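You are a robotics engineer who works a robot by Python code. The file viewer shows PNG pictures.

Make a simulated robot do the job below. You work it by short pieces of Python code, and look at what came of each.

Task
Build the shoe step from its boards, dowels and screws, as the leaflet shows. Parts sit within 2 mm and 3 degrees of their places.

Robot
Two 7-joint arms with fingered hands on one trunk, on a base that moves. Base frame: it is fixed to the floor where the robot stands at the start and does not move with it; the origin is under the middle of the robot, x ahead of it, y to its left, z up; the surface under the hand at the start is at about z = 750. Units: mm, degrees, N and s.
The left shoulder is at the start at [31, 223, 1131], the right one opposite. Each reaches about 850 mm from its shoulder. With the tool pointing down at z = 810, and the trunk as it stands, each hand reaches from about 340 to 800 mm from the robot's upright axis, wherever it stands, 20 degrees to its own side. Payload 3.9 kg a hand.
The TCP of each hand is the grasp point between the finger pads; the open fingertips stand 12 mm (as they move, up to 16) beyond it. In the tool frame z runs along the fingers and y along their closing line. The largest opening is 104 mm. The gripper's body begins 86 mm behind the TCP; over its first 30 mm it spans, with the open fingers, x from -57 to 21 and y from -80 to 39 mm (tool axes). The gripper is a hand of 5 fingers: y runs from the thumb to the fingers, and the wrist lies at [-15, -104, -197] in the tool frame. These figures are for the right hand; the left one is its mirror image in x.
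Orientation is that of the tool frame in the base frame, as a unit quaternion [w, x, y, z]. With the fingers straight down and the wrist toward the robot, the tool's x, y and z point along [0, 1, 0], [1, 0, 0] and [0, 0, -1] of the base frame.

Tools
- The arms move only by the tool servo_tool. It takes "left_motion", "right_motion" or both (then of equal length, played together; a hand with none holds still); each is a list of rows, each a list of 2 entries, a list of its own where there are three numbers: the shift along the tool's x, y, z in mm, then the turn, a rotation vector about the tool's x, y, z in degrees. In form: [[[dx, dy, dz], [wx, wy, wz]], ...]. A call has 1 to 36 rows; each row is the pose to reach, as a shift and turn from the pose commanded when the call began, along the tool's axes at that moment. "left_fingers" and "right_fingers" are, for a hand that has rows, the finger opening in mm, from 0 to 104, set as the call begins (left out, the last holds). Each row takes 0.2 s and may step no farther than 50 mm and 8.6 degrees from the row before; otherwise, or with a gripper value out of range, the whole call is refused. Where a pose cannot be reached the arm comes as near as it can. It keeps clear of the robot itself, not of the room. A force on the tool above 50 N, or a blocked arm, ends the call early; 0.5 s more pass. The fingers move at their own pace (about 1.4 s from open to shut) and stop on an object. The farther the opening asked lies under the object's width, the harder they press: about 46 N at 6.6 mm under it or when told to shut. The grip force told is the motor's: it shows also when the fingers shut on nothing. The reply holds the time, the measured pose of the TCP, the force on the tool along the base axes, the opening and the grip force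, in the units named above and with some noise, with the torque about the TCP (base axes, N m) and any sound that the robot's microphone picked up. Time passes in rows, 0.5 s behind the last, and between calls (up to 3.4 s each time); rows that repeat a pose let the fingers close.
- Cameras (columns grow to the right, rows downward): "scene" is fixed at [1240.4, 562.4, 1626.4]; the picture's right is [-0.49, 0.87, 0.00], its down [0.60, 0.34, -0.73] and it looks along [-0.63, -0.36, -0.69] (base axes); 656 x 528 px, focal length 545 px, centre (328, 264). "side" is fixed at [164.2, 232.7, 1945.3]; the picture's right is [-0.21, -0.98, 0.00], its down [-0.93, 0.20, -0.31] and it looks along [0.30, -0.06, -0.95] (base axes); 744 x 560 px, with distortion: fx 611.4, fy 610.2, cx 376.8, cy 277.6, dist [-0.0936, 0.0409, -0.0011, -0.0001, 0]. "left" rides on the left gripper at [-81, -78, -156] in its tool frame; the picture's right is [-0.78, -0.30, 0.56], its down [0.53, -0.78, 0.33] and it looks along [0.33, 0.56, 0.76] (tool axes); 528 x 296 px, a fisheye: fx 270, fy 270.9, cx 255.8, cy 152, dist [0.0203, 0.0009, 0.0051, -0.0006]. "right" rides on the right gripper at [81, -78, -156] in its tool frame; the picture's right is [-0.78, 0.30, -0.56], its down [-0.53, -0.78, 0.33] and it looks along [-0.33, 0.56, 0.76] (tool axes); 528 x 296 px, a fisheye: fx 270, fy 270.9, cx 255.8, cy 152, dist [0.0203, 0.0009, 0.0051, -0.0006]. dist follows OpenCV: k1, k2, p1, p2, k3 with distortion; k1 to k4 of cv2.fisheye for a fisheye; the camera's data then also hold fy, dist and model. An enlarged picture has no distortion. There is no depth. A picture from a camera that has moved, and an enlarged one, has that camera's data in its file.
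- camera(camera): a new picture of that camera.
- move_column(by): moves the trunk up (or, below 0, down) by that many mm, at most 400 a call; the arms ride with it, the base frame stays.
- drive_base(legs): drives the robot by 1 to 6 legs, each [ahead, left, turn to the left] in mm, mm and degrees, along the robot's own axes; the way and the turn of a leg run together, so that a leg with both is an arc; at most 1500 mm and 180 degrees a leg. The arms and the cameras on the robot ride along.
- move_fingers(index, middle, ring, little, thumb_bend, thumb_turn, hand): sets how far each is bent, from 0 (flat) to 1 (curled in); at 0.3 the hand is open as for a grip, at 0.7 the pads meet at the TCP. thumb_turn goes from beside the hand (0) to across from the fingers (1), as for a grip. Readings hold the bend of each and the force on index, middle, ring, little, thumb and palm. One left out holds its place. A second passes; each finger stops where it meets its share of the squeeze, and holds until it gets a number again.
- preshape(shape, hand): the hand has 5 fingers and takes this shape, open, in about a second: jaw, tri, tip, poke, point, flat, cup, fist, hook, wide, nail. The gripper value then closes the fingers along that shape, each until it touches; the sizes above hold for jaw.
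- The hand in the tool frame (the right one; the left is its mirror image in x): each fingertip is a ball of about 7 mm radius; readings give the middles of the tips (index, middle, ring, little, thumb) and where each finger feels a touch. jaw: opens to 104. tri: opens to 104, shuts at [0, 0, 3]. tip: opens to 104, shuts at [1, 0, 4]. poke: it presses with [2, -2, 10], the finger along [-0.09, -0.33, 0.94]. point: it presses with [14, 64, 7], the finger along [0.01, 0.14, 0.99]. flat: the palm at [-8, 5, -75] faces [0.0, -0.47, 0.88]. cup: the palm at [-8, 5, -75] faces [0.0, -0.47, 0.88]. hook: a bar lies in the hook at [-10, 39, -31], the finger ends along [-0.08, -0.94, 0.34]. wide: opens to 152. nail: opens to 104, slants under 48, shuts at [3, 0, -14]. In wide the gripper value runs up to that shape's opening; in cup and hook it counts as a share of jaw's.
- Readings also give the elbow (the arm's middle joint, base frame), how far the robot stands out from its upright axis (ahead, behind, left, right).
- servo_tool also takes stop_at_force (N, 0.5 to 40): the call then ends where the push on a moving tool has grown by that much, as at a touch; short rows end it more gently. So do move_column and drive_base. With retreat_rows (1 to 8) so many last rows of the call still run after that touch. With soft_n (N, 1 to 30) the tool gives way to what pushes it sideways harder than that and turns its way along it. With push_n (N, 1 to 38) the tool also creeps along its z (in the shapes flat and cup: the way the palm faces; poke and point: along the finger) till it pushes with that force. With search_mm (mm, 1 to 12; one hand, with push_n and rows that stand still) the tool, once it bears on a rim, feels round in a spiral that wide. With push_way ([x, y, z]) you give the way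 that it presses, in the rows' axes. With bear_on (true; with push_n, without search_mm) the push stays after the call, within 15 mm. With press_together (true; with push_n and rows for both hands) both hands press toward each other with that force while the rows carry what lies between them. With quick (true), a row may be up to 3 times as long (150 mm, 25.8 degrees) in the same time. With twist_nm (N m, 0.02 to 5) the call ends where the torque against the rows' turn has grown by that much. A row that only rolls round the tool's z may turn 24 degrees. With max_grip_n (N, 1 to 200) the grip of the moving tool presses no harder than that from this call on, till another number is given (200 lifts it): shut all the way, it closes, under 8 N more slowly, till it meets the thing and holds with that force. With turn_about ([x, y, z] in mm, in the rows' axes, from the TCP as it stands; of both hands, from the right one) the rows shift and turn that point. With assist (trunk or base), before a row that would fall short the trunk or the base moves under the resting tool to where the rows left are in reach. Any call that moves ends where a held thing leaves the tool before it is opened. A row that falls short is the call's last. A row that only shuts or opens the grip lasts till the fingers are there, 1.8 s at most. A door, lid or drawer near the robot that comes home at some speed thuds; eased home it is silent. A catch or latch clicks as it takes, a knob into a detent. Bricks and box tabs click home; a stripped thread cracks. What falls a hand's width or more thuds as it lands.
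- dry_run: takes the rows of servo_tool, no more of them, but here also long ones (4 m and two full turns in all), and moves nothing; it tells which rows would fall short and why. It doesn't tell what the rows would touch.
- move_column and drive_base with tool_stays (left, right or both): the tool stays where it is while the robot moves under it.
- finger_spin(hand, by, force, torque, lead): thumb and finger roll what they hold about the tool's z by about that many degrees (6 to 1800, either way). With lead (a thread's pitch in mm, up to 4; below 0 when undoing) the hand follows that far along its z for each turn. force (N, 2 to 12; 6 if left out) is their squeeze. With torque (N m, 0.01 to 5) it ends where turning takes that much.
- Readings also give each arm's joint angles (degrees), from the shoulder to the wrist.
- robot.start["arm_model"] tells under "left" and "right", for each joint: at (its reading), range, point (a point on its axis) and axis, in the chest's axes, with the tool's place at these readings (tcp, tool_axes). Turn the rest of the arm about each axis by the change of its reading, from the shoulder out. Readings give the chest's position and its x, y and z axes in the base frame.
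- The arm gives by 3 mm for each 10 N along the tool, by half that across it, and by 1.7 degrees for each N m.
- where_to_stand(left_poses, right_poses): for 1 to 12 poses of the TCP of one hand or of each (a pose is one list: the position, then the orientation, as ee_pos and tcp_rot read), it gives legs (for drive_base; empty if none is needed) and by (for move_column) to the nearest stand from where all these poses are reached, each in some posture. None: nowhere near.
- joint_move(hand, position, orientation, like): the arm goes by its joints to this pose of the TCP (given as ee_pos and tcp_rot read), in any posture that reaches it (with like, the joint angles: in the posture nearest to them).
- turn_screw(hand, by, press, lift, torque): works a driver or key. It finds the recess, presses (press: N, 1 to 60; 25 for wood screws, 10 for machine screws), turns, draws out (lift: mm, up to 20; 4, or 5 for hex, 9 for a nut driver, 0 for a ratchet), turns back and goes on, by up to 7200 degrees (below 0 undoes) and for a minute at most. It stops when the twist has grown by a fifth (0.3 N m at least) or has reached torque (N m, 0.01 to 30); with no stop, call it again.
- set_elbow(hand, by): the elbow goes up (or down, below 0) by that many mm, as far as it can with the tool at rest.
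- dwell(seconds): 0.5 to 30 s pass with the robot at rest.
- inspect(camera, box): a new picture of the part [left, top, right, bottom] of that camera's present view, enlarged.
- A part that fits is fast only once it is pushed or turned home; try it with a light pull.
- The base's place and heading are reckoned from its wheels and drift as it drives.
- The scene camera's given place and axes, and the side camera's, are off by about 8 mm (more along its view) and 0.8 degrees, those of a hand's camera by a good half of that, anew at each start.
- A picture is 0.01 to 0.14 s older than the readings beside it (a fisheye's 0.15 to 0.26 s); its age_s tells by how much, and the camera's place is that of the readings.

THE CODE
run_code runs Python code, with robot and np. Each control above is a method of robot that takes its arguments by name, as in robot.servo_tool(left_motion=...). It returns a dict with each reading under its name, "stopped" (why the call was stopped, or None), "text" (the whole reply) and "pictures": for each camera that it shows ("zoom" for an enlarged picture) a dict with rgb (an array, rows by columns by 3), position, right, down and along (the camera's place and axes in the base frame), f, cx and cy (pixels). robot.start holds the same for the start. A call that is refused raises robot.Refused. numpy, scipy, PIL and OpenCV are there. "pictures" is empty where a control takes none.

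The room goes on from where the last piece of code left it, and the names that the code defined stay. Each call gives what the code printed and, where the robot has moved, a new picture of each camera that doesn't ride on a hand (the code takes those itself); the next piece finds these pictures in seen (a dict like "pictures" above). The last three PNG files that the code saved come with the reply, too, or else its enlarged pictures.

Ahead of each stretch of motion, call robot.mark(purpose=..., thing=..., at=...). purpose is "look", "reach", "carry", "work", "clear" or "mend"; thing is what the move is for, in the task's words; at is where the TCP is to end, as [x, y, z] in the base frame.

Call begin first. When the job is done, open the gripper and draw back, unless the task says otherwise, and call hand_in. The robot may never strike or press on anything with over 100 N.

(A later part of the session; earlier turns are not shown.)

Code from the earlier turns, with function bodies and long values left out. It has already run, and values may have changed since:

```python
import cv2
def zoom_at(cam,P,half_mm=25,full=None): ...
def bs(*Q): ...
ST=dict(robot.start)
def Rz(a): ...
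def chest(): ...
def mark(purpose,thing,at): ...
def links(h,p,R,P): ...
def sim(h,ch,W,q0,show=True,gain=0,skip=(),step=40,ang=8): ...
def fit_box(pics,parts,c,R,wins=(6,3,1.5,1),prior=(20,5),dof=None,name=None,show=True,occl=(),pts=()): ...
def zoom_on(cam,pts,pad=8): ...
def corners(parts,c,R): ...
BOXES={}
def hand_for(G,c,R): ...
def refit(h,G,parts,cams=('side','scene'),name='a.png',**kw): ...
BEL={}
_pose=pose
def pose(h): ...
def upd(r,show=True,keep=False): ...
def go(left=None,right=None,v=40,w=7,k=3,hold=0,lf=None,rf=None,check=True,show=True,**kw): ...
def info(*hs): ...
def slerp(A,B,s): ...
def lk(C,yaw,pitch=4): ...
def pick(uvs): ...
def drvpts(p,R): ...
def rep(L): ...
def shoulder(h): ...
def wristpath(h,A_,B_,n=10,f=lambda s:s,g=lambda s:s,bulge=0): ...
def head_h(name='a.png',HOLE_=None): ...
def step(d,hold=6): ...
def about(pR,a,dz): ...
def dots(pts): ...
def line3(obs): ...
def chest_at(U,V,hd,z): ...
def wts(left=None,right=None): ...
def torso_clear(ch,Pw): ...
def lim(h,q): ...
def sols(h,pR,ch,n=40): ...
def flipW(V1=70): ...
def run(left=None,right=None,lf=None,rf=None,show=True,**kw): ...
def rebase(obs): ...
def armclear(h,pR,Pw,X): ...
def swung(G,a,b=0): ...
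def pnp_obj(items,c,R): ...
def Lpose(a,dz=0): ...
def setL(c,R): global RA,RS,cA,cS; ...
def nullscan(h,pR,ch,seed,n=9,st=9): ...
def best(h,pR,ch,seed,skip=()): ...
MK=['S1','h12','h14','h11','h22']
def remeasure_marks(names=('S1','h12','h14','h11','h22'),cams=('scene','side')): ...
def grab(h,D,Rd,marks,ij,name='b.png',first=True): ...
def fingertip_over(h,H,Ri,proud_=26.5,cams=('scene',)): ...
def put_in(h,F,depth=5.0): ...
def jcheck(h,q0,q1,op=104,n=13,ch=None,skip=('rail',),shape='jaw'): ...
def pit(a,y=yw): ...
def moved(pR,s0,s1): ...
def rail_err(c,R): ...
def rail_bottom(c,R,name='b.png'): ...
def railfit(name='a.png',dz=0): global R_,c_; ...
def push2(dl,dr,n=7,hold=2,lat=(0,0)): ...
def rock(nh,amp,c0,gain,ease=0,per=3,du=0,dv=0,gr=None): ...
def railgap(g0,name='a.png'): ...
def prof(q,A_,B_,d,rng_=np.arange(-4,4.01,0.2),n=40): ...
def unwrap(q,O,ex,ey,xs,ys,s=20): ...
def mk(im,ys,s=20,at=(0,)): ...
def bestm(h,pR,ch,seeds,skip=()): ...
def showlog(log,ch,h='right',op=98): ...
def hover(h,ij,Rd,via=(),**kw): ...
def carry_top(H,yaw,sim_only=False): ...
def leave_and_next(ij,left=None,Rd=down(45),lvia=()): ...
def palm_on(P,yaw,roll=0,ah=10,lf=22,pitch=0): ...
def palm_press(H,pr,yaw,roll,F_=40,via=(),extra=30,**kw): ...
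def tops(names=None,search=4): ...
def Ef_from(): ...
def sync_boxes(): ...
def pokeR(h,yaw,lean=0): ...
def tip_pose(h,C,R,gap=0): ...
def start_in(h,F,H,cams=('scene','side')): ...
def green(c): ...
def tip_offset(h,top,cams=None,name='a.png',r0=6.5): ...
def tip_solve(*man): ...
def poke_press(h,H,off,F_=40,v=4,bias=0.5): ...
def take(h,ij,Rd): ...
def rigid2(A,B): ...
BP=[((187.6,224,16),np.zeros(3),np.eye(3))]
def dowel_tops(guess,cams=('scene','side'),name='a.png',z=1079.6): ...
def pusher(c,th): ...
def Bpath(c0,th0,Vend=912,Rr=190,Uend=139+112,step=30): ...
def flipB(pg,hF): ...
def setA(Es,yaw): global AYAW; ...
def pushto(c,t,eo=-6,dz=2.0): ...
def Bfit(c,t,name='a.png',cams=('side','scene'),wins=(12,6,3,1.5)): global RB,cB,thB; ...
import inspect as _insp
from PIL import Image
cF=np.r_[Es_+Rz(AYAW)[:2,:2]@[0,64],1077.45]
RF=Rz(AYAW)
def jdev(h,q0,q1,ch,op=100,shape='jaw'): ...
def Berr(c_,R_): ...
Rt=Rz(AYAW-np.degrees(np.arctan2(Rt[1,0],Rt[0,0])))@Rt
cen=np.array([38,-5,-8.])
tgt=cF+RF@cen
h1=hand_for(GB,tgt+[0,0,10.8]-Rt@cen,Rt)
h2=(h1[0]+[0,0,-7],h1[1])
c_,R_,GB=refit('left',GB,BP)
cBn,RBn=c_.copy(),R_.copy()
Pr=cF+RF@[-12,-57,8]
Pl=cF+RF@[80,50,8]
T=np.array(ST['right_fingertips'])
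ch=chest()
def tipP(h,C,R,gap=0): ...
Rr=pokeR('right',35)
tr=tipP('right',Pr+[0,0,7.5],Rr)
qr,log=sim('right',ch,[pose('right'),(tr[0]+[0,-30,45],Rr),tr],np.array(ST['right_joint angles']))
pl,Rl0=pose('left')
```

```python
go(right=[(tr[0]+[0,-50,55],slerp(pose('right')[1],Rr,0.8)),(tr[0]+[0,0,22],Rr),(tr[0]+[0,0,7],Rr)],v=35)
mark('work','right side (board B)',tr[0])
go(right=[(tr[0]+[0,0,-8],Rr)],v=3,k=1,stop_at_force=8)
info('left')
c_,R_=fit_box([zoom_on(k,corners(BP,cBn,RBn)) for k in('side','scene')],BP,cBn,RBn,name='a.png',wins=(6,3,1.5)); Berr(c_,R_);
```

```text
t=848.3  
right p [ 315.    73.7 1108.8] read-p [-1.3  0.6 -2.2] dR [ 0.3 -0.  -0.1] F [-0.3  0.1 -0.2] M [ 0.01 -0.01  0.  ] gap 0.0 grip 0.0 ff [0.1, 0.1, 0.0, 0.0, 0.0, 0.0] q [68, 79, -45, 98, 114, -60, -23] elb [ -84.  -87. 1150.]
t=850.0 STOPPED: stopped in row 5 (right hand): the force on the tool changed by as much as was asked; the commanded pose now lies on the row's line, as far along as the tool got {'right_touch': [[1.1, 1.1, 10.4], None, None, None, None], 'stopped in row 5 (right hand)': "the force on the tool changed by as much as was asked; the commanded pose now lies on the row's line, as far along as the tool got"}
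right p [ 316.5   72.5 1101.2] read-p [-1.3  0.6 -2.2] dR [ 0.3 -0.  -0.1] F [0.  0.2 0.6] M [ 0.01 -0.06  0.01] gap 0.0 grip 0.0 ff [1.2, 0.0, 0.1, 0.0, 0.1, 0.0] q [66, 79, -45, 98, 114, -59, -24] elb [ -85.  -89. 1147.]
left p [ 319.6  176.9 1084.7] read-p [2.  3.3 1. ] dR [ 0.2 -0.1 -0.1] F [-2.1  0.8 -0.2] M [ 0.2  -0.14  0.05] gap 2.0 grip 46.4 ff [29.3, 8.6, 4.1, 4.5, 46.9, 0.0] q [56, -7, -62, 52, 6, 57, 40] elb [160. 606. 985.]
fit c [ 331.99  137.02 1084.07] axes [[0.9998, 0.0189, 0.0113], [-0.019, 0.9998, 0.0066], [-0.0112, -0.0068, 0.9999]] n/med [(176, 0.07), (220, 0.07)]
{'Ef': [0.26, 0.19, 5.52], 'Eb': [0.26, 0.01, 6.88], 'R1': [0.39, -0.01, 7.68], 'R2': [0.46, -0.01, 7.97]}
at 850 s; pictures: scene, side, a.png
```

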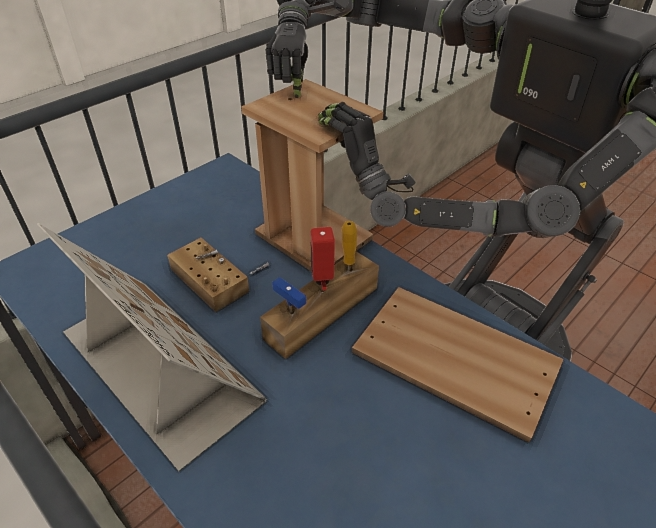

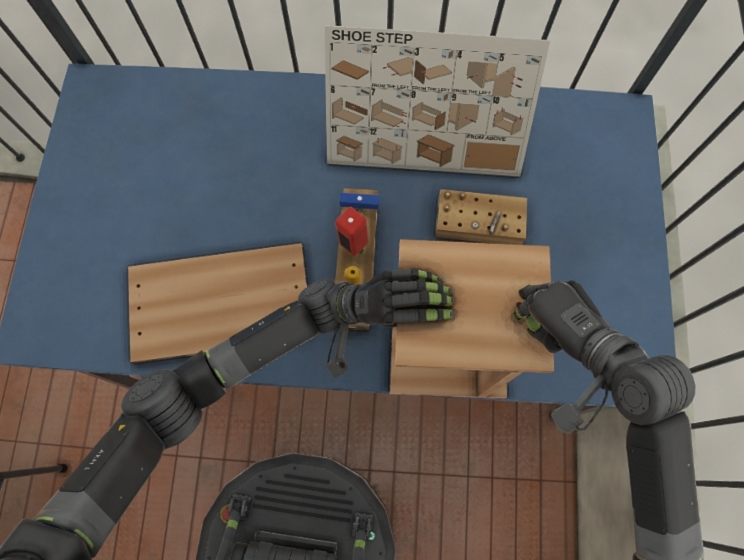

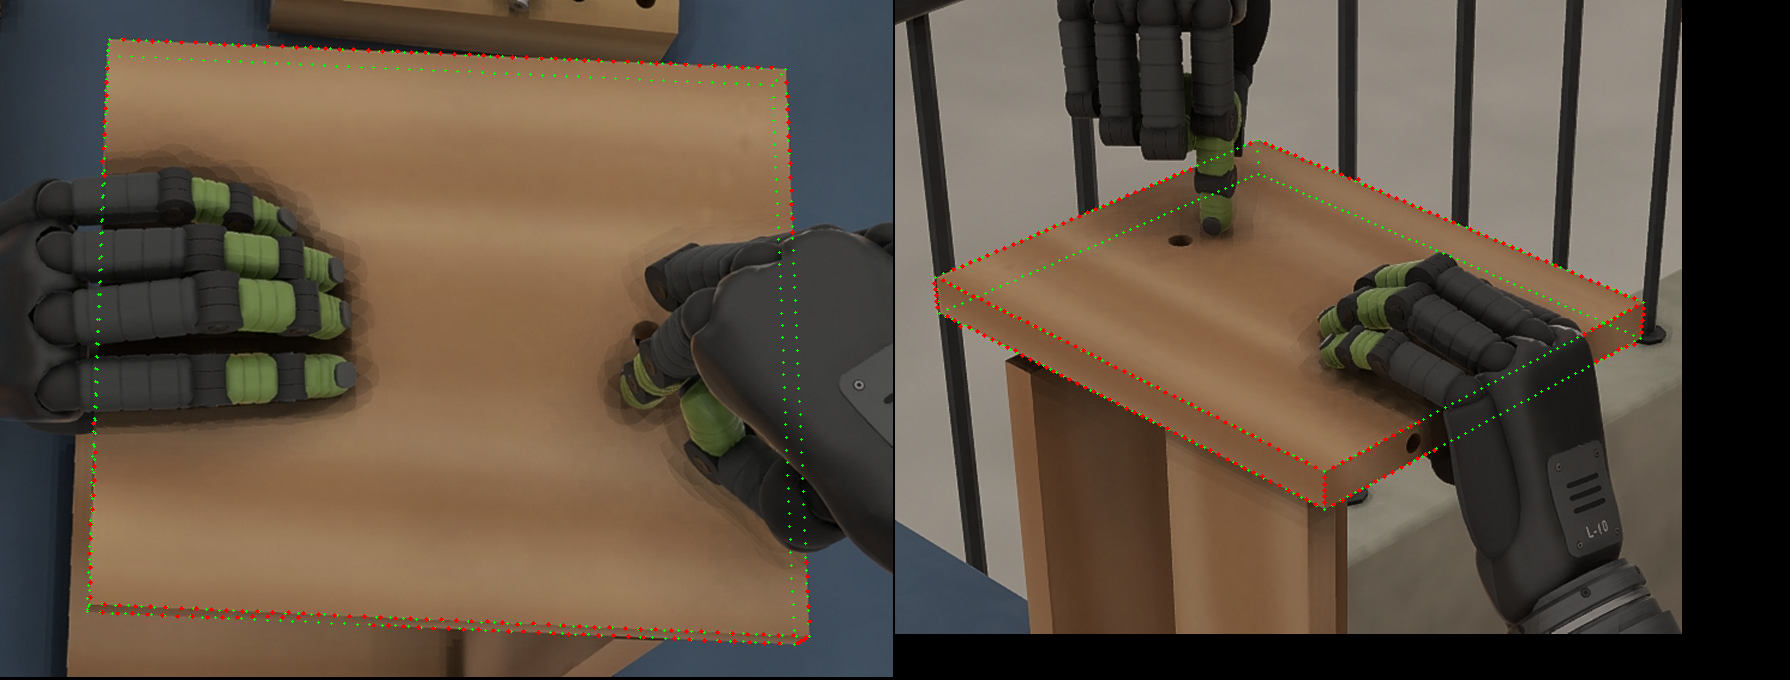

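```python
pl,Rl0=_pose('left'); BEL.pop('left',None); pr,Rr_=pose('right')
mark('clear','right side (board B)',pl+[-5,100,0])
go(left=[(pl,Rl0)],right=[(pr+[0,0,-2],Rr_)],hold=2,k=1,lf=60)
Rl=pokeR('left',-40); tl=tipP('left',Pl+[0,0,7.8],Rl)
go(left=[(pl+[-5,98,0],Rl0),(pl+[5,120,60],slerp(Rl0,Rl,0.25)),(pl+[30,105,100],slerp(Rl0,Rl,0.55))],v=35)
mark('reach','right side (board B)',tl[0])
r=upd(robot.preshape(shape='poke',hand='left'),keep=True); print(ST['left_fingertips'])
go(left=[(tl[0]+[-15,35,55],slerp(Rl0,Rl,0.9)),(tl[0]+[0,0,18],Rl),(tl[0]+[0,0,5],Rl)],v=30)
info('right')
c_,R_=fit_box([zoom_on(k,corners(BP,c_,R_)) for k in('side','scene')],BP,c_,R_,name='a.png',wins=(6,3,1.5)); Berr(c_,R_);
```

```text
t=852.3  {'left_mean force': [-0.28, -0.02, 0.08], 'right_mean force': [-0.46, 0.72, 4.02], 'right_touch': [[1.2, 3.6, 9.7], None, None, None, None]}
left p [ 321.6  180.2 1085.7] read-p [-1.  -1.2  0. ] dR [ 0.1 -0.1  0.3] F [-0.7 -0.8 -0.2] M [ 0.01 -0.06 -0.04] gap 59.8 grip 0.0 ff [0.0, 0.0, 0.0, 0.0, 0.0, 0.0] q [56, -7, -62, 52, 6, 57, 40] elb [158. 605. 987.]
right p [ 316.5   72.5 1099.2] read-p [-0.7  0.3 -0.3] dR [ 0.3 -0.2  0.2] F [-1.4  0.1  4.1] M [ 0.03 -0.04  0.03] gap 0.0 grip 0.0 ff [4.1, 0.0, 0.1, 0.0, 0.0, 0.0] q [66, 79, -45, 98, 114, -59, -24] elb [ -85.  -89. 1147.]
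t=855.2  {'right_touch': [[0.0, 3.5, 10.2], None, None, None, None]}
left p [ 351.6  285.2 1185.7] read-p [ 0.5 -0.1 -1.8] dR [ 0.1 -0.1 -0. ] F [-0.5 -0.2  0.1] M [ 0.   -0.01  0.  ] gap 59.8 grip 0.1 ff [0.0, 0.1, 0.1, 0.0, 0.1, 0.0] q [83, 24, -71, 104, 31, -22, 57] elb [ 209.  777. 1124.]
t=856.8  {'right_touch': [[2.0, 0.0, 10.2], None, None, None, None]}
[[-1.8, 7.0, 5.3], [9.1, -4.4, -43.2], [25.2, -6.7, -52.1], [37.7, -8.9, -55.7], [-11.2, 0.7, -39.4]]
t=859.1  {'right_touch': [[1.1, 2.9, 9.5], None, None, None, None]}
left p [ 405.4  195.2 1107.1] read-p [ 0.8 -0.9 -2.2] dR [-0.2  0.   0.2] F [0.4 1.1 0.1] M [0.01 0.01 0.04] gap 0.0 grip 0.0 ff [0.0, 0.0, 0.0, 0.1, 0.0, 0.0] q [100, -5, -84, 68, 59, -52, 51] elb [ 219.  613. 1214.]
right p [ 316.5   72.5 1099.2] read-p [-1.6 -0.2  1. ] dR [ 0.4 -0.1  0.1] F [-1.8 -1.1  4.7] M [ 0.03 -0.    0.  ] gap 0.0 grip 0.0 ff [4.1, 0.0, 0.0, 0.1, 0.1, 0.0] q [66, 79, -45, 98, 114, -59, -24] elb [ -82.  -86. 1148.]
fit c [ 331.99  137.05 1084.06] axes [[0.9997, 0.0191, 0.0116], [-0.0192, 0.9998, 0.0067], [-0.0115, -0.007, 0.9999]] n/med [(162, 0.08), (228, 0.07)]
{'Ef': [0.28, 0.21, 5.48], 'Eb': [0.28, 0.05, 6.88], 'R1': [0.39, 0.03, 7.71], 'R2': [0.45, 0.03, 8.0]}
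at 859 s; pictures: scene, side, a.png
```

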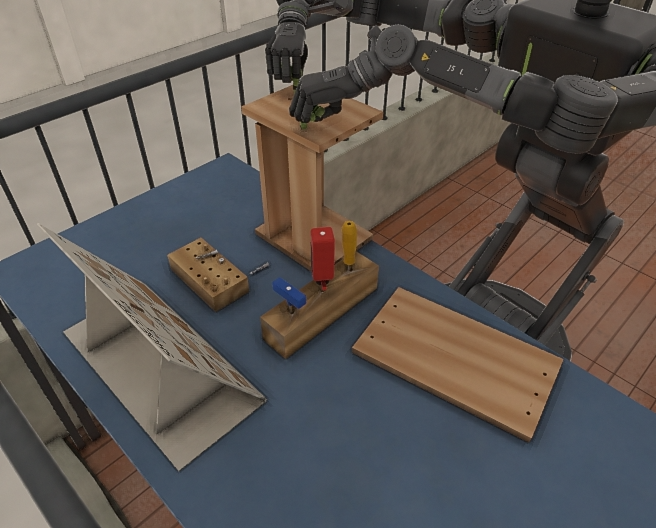

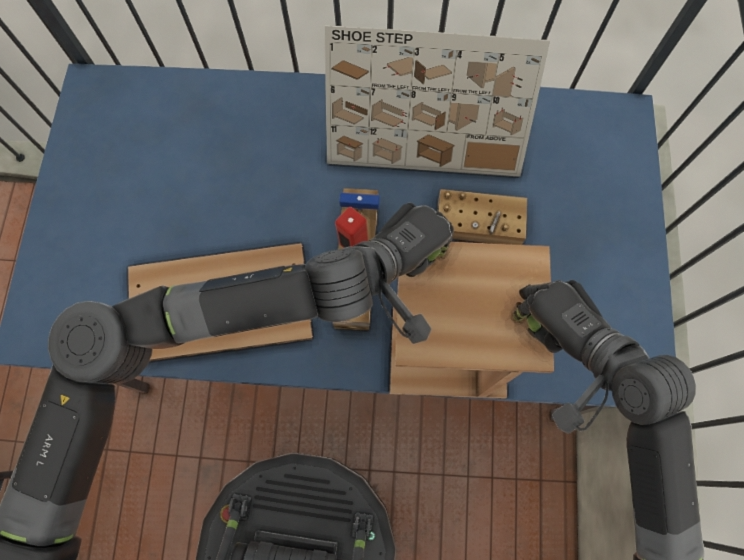

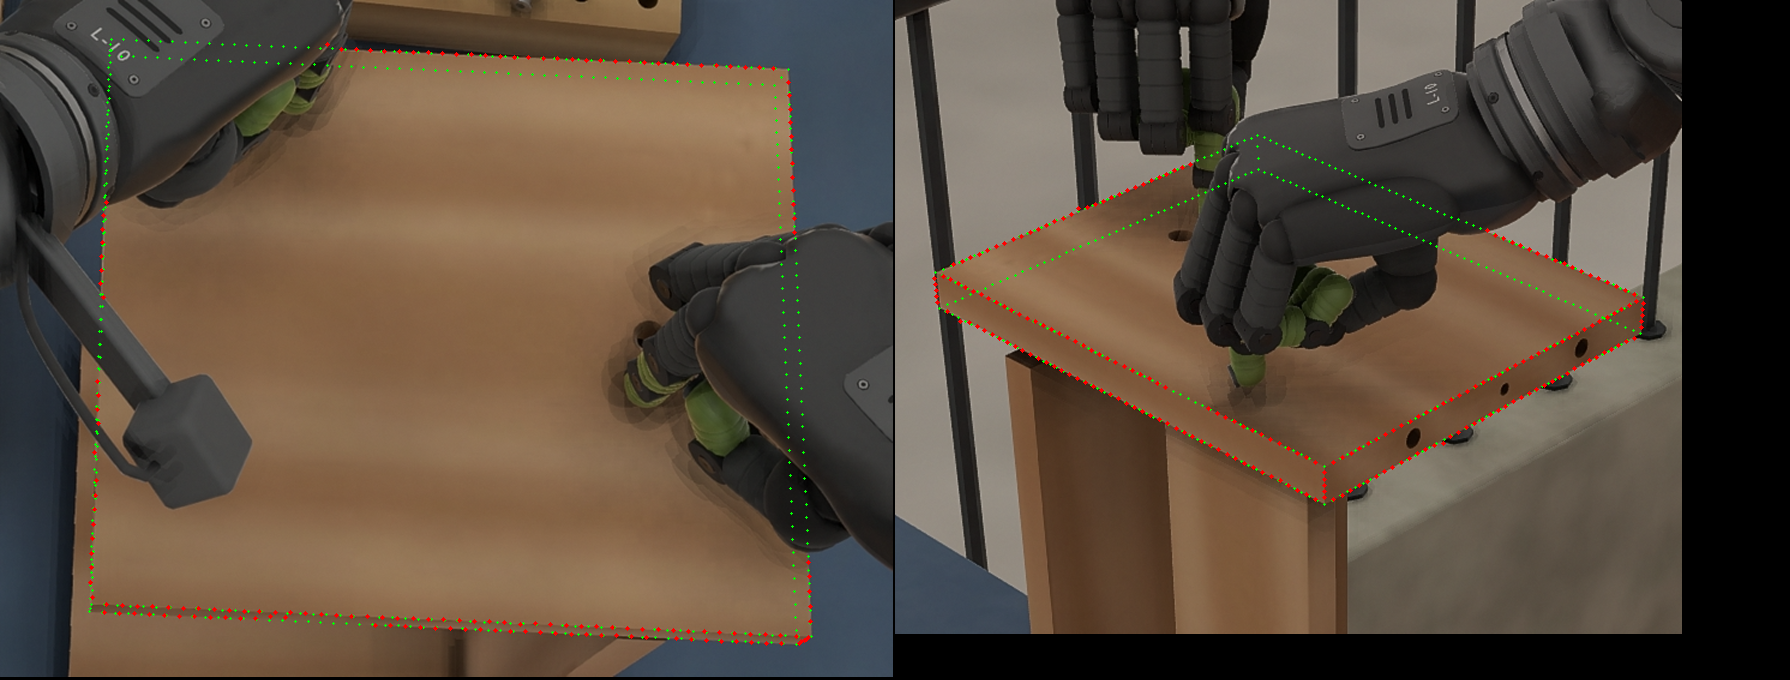

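```python
def press2(dl,dr,n=9,hold=1,F=40):
    p0,R0=pose('right'); l0,L0=pose('left'); S_=list(np.linspace(0,1,n+1)[1:])+[1]*hold
    rl=[(l0+[0,0,-dl*s],L0) for s in S_]; rr=[(p0+[0,0,-dr*s],R0) for s in S_]
    r=run(left=rl,right=rr,stop_at_force=F)
    if not r['stopped']: BEL['left'],BEL['right']=rl[-1],rr[-1]
    return r
def Bnow(c,R,wins=(8,4,1.5)):
    c,R=fit_box([zoom_on(k,corners(BP,c,R)) for k in('side','scene')],BP,c,R,name='a.png',wins=wins); Berr(c,R); return c,R
mark('work','right side (board B)',tl[0]-[0,0,8])
press2(27,20)
c_,R_=Bnow(cF+[0,0,3],RF)
```

```text
t=861.6  {'right_touch': [[1.0, 3.9, 9.5], None, None, None, None]}
left p [ 403.2  195.2 1094.7] read-p [0. 0. 0.] dR [0. 0. 0.] F [ 0.9  1.8 25.2] M [-0.17 -0.14  0.03] gap 0.0 grip 0.1 ff [25.5, 0.0, 0.0, 0.0, 0.0, 0.1] q [98, -4, -86, 69, 56, -50, 53] elb [ 218.  617. 1207.]
right p [ 313.9   72.3 1095.4] read-p [0. 0. 0.] dR [0. 0. 0.] F [ 0.5 -3.4 27.1] M [ 0.15 -0.16 -0.02] gap 0.0 grip 0.1 ff [26.5, 0.1, 0.0, 0.1, 0.0, 0.1] q [64, 80, -45, 98, 116, -55, -26] elb [ -87.  -87. 1149.]
fit c [ 332.04  137.14 1079.87] axes [[0.9998, 0.0189, 0.0046], [-0.0189, 0.9998, 0.0016], [-0.0046, -0.0017, 1.0]] n/med [(144, 0.08), (219, 0.07)]
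{'Ef': [0.25, 0.27, 2.04], 'Eb': [0.25, 0.09, 2.59], 'R1': [0.4, 0.07, 2.82], 'R2': [0.47, 0.07, 2.89]}
at 862 s; pictures: scene, side, a.png
```

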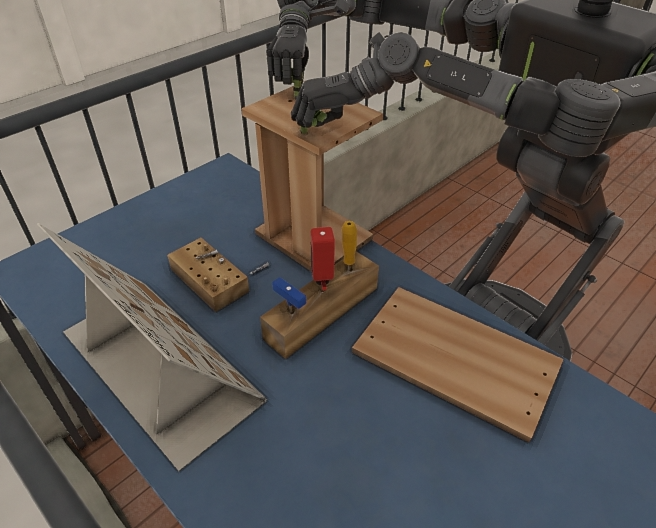

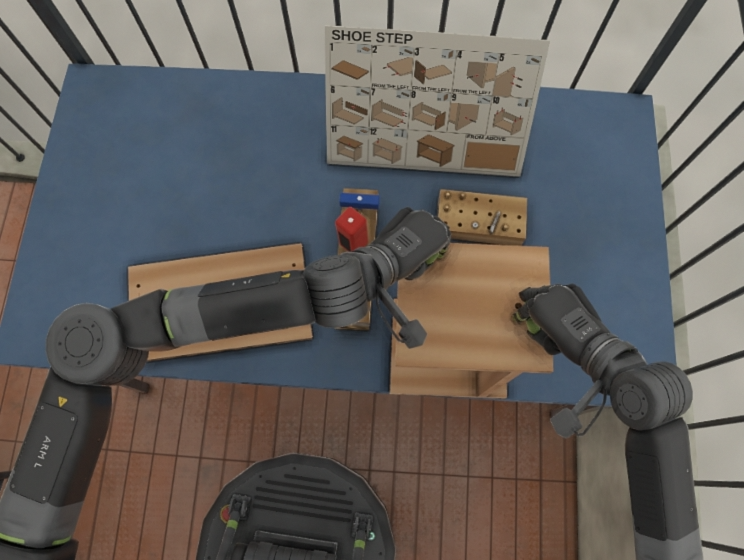

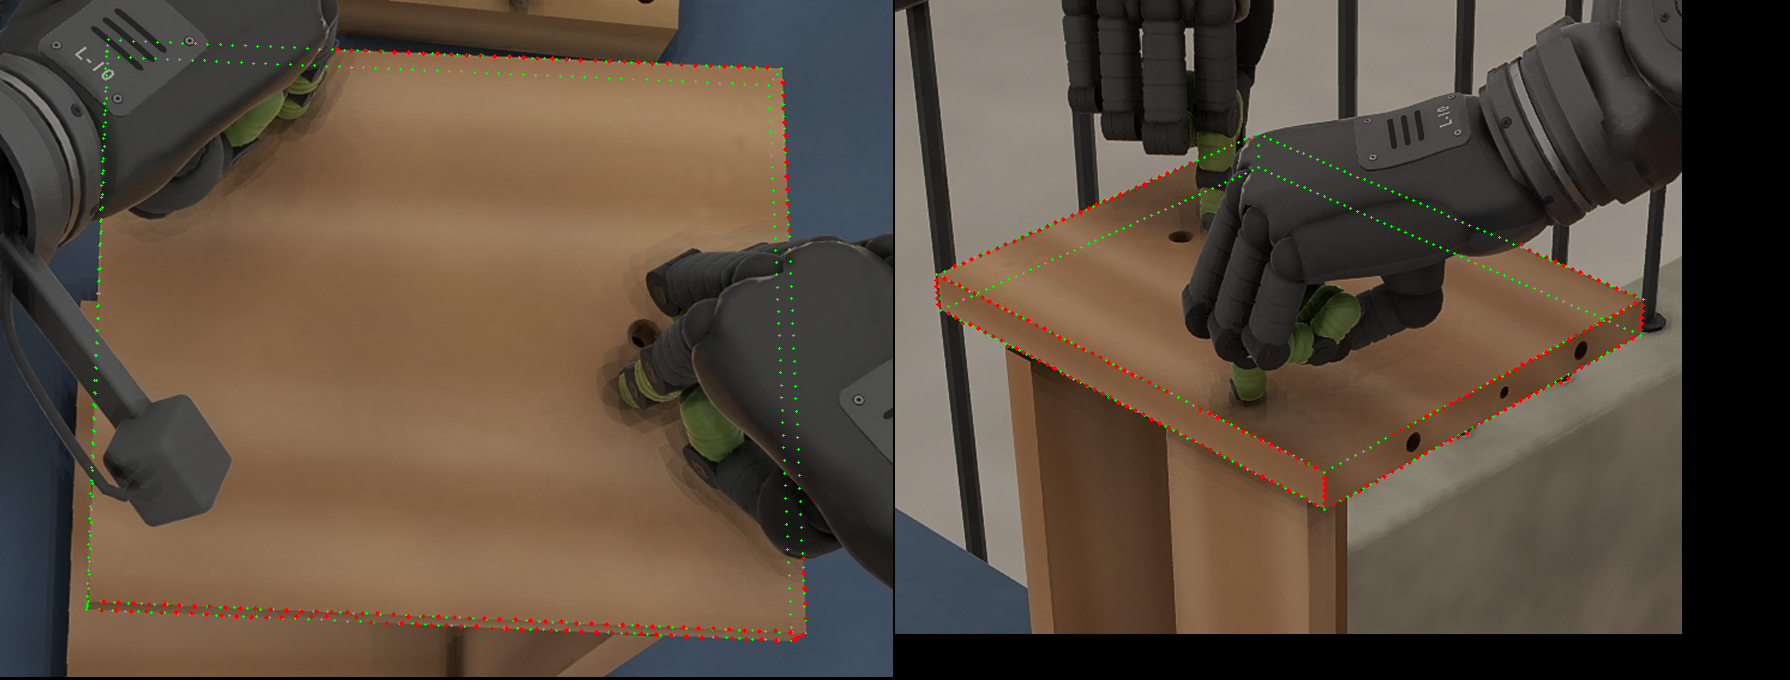

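```python
press2(12,10.5,n=5,hold=2,F=20)
c_,R_=Bnow(cF,RF)
```

```text
t=863.5  {'left_mean force': [3.5, -2.59, 36.39], 'right_mean force': [-1.86, -3.48, 36.98], 'right_touch': [[1.2, 6.2, 10.3], None, None, None, None]}
left p [ 404.2  195.6 1093.2] read-p [0. 0. 0.] dR [0. 0. 0.] F [ 2.5 -0.7 34.6] M [-0.23 -0.2   0.02] gap 0.0 grip 0.0 ff [35.0, 0.0, 0.0, 0.0, 0.1, 0.0] q [98, -4, -86, 70, 54, -49, 54] elb [ 219.  617. 1203.]
right p [ 312.7   72.4 1091.2] read-p [0. 0. 0.] dR [0. 0. 0.] F [-2.1 -4.2 36.5] M [ 0.23 -0.24 -0.04] gap 0.0 grip 0.0 ff [37.5, 0.1, 0.0, 0.0, 0.1, 0.0] q [63, 81, -45, 99, 116, -54, -27] elb [ -93.  -86. 1151.]
fit c [ 332.03  137.56 1077.46] axes [[0.9998, 0.0191, 0.0029], [-0.0191, 0.9998, 0.0004], [-0.0029, -0.0004, 1.0]] n/med [(142, 0.08), (218, 0.07)]
{'Ef': [0.25, 0.67, -0.19], 'Eb': [0.25, 0.51, 0.16], 'R1': [0.37, 0.49, 0.25], 'R2': [0.43, 0.49, 0.27]}
at 864 s; pictures: scene, side, a.png
```

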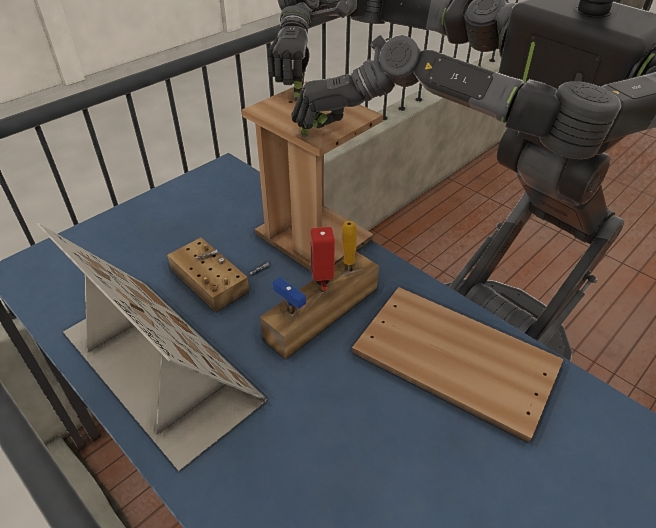

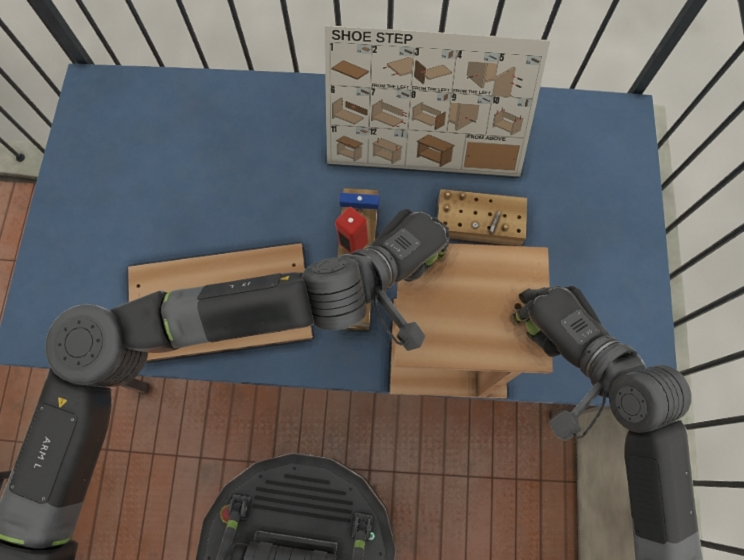

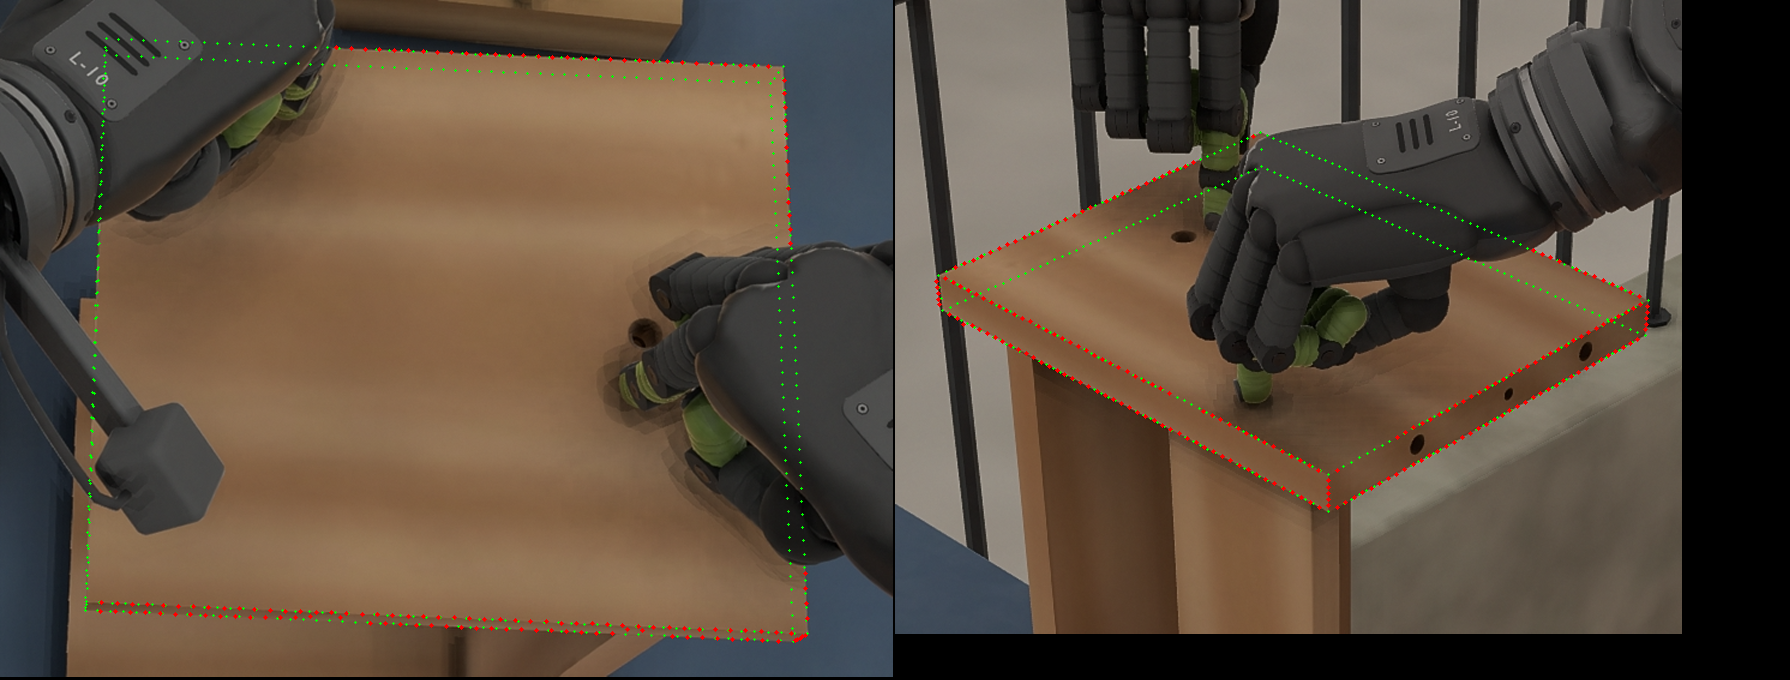

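```python
ims=[]
for P,cam in [(cF+RF@[93.8,-64,-8],'scene'),(cF+RF@[84,20,-8],'scene'),(cF+RF@[84,92,-8],'scene'),(cF+RF@[-93.8,-64,-8],'side')]:
    q=zoom_at(cam,bs(P),25); ims.append(cv2.resize(q['rgb'],(500,int(500*q['rgb'].shape[0]/q['rgb'].shape[1]))))
h=max(i.shape[0] for i in ims); Image.fromarray(np.hstack([np.pad(i,((0,h-i.shape[0]),(0,0),(0,0))) for i in ims])).save('a.png')
```

```text
at 864 s; pictures: a.png
```

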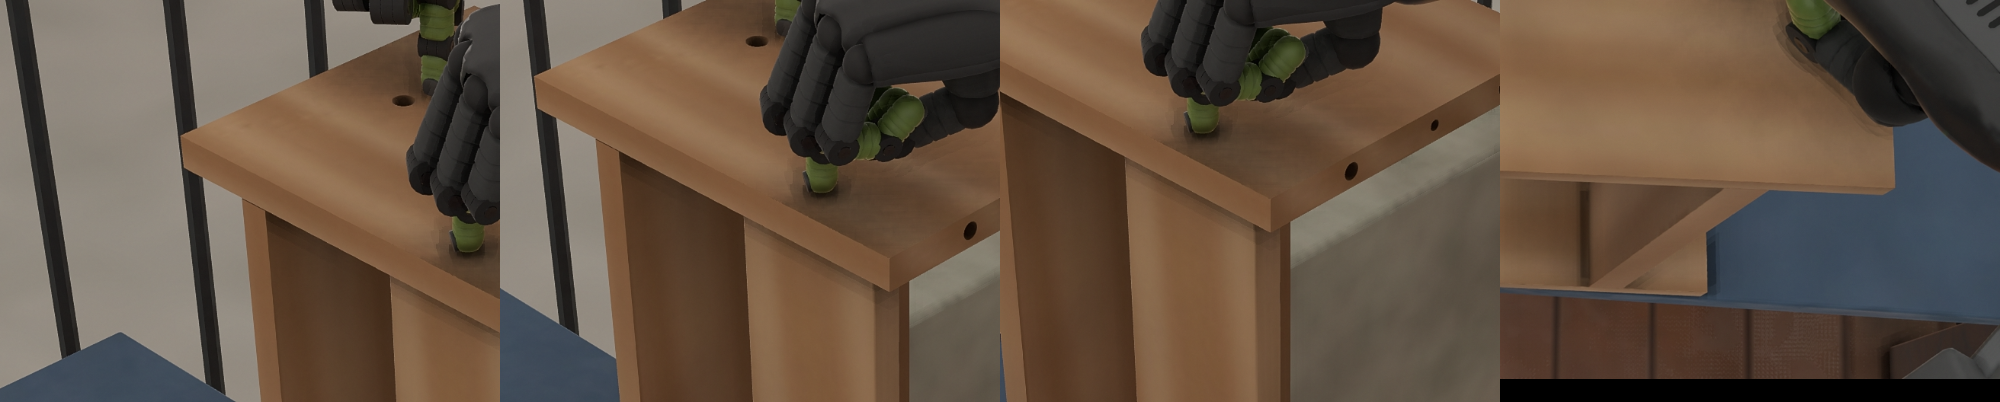

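```python
p0,R0=pose('right'); l0,L0=pose('left')
pm,_=_pose('right'); lm,_=_pose('left'); print(p0-pm,l0-lm)
rl=[(l0+[0,0,d],L0) for d in (-2,-4,-4,2,12,24,40,60,75)]; rr=[(p0+[0,0,d],R0) for d in (-0.5,-1,-1,4,12,24,40,60,75)]
run(left=rl,right=rr)
c_,R_=Bnow(cF,RF)
```

```text
[  3.78   0.11 -22.52] [  1.15  -0.46 -25.12]
t=866.5  
left p [ 404.8  193.6 1142.1] read-p [0. 0. 0.] dR [0. 0. 0.] F [0.5 0.8 0.1] M [ 0.03 -0.03  0.01] gap 0.0 grip 0.1 ff [0.0, 0.1, 0.0, 0.0, 0.1, 0.0] q [106, -5, -86, 66, 66, -52, 49] elb [ 210.  609. 1245.]
right p [ 316.1   73.  1141.7] read-p [0. 0. 0.] dR [0. 0. 0.] F [-0.1 -0.   0.4] M [ 0.02 -0.02 -0.01] gap 0.0 grip 0.1 ff [0.1, 0.0, 0.1, 0.0, 0.0, 0.1] q [72, 76, -43, 96, 112, -66, -20] elb [ -69.  -84. 1152.]
fit c [ 331.92  137.34 1077.61] axes [[0.9998, 0.0194, 0.0019], [-0.0194, 0.9998, 0.0005], [-0.0019, -0.0006, 1.0]] n/med [(147, 0.08), (229, 0.07)]
{'Ef': [0.14, 0.43, 0.01], 'Eb': [0.14, 0.31, 0.24], 'R1': [0.24, 0.3, 0.32], 'R2': [0.28, 0.3, 0.34]}
at 867 s; pictures: scene, side, a.png
```

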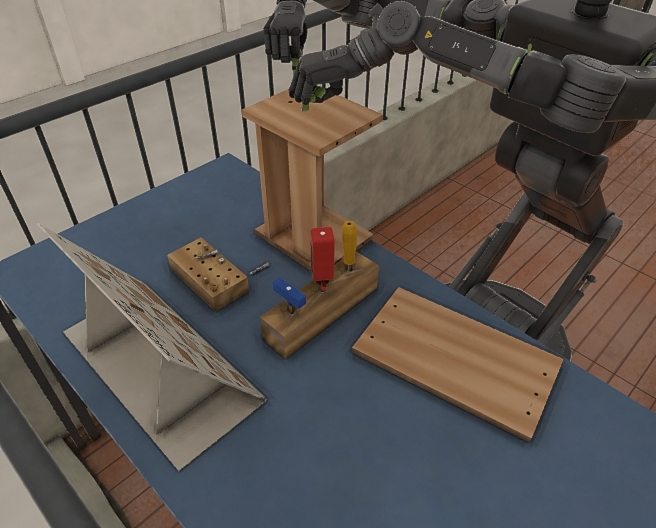

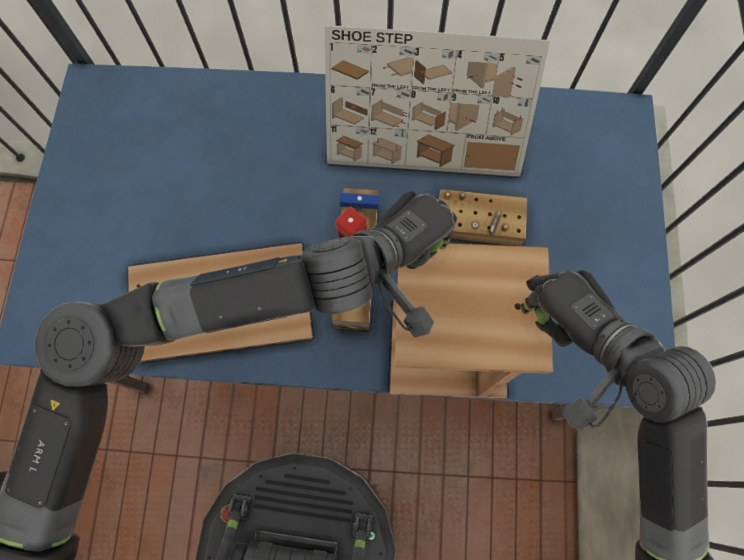

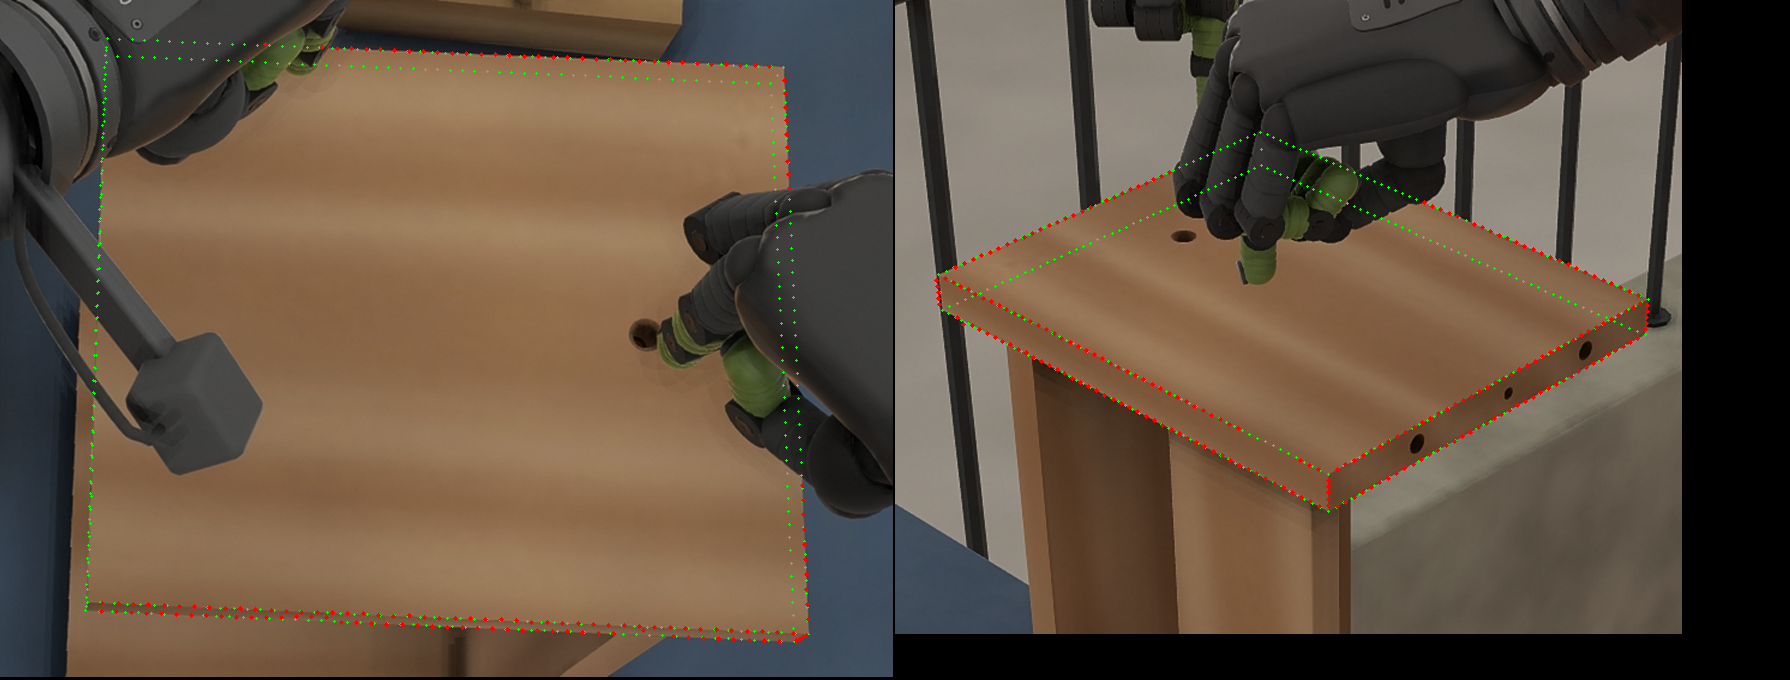

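```python
cBs,RBs=c_.copy(),R_.copy()
BOXES['B']=((187.6,224,16),cBs,RBs)
qa=zoom_at('side',bs([575,80,796]),85); qb=zoom_at('scene',bs([560,100,780]),90)
Image.fromarray(qa['rgb']).save('a.png'); Image.fromarray(qb['rgb']).save('b.png')
z=robot.inspect(camera='side',box=[325,85,545,180])['pictures']['zoom']; Image.fromarray(z['rgb']).save('c.png')
print(qa['rgb'].shape,qb['rgb'].shape); print({k:np.round(v,1).tolist() for k,v in MK.items()})
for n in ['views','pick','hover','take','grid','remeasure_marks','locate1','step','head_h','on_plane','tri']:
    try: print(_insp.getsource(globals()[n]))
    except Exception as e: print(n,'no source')
```

```text
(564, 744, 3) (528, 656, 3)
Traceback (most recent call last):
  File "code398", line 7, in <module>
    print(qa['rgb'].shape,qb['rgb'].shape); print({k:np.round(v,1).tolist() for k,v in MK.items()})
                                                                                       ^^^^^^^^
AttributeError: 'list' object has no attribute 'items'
at 867 s; pictures: a.png, b.png, c.png
```

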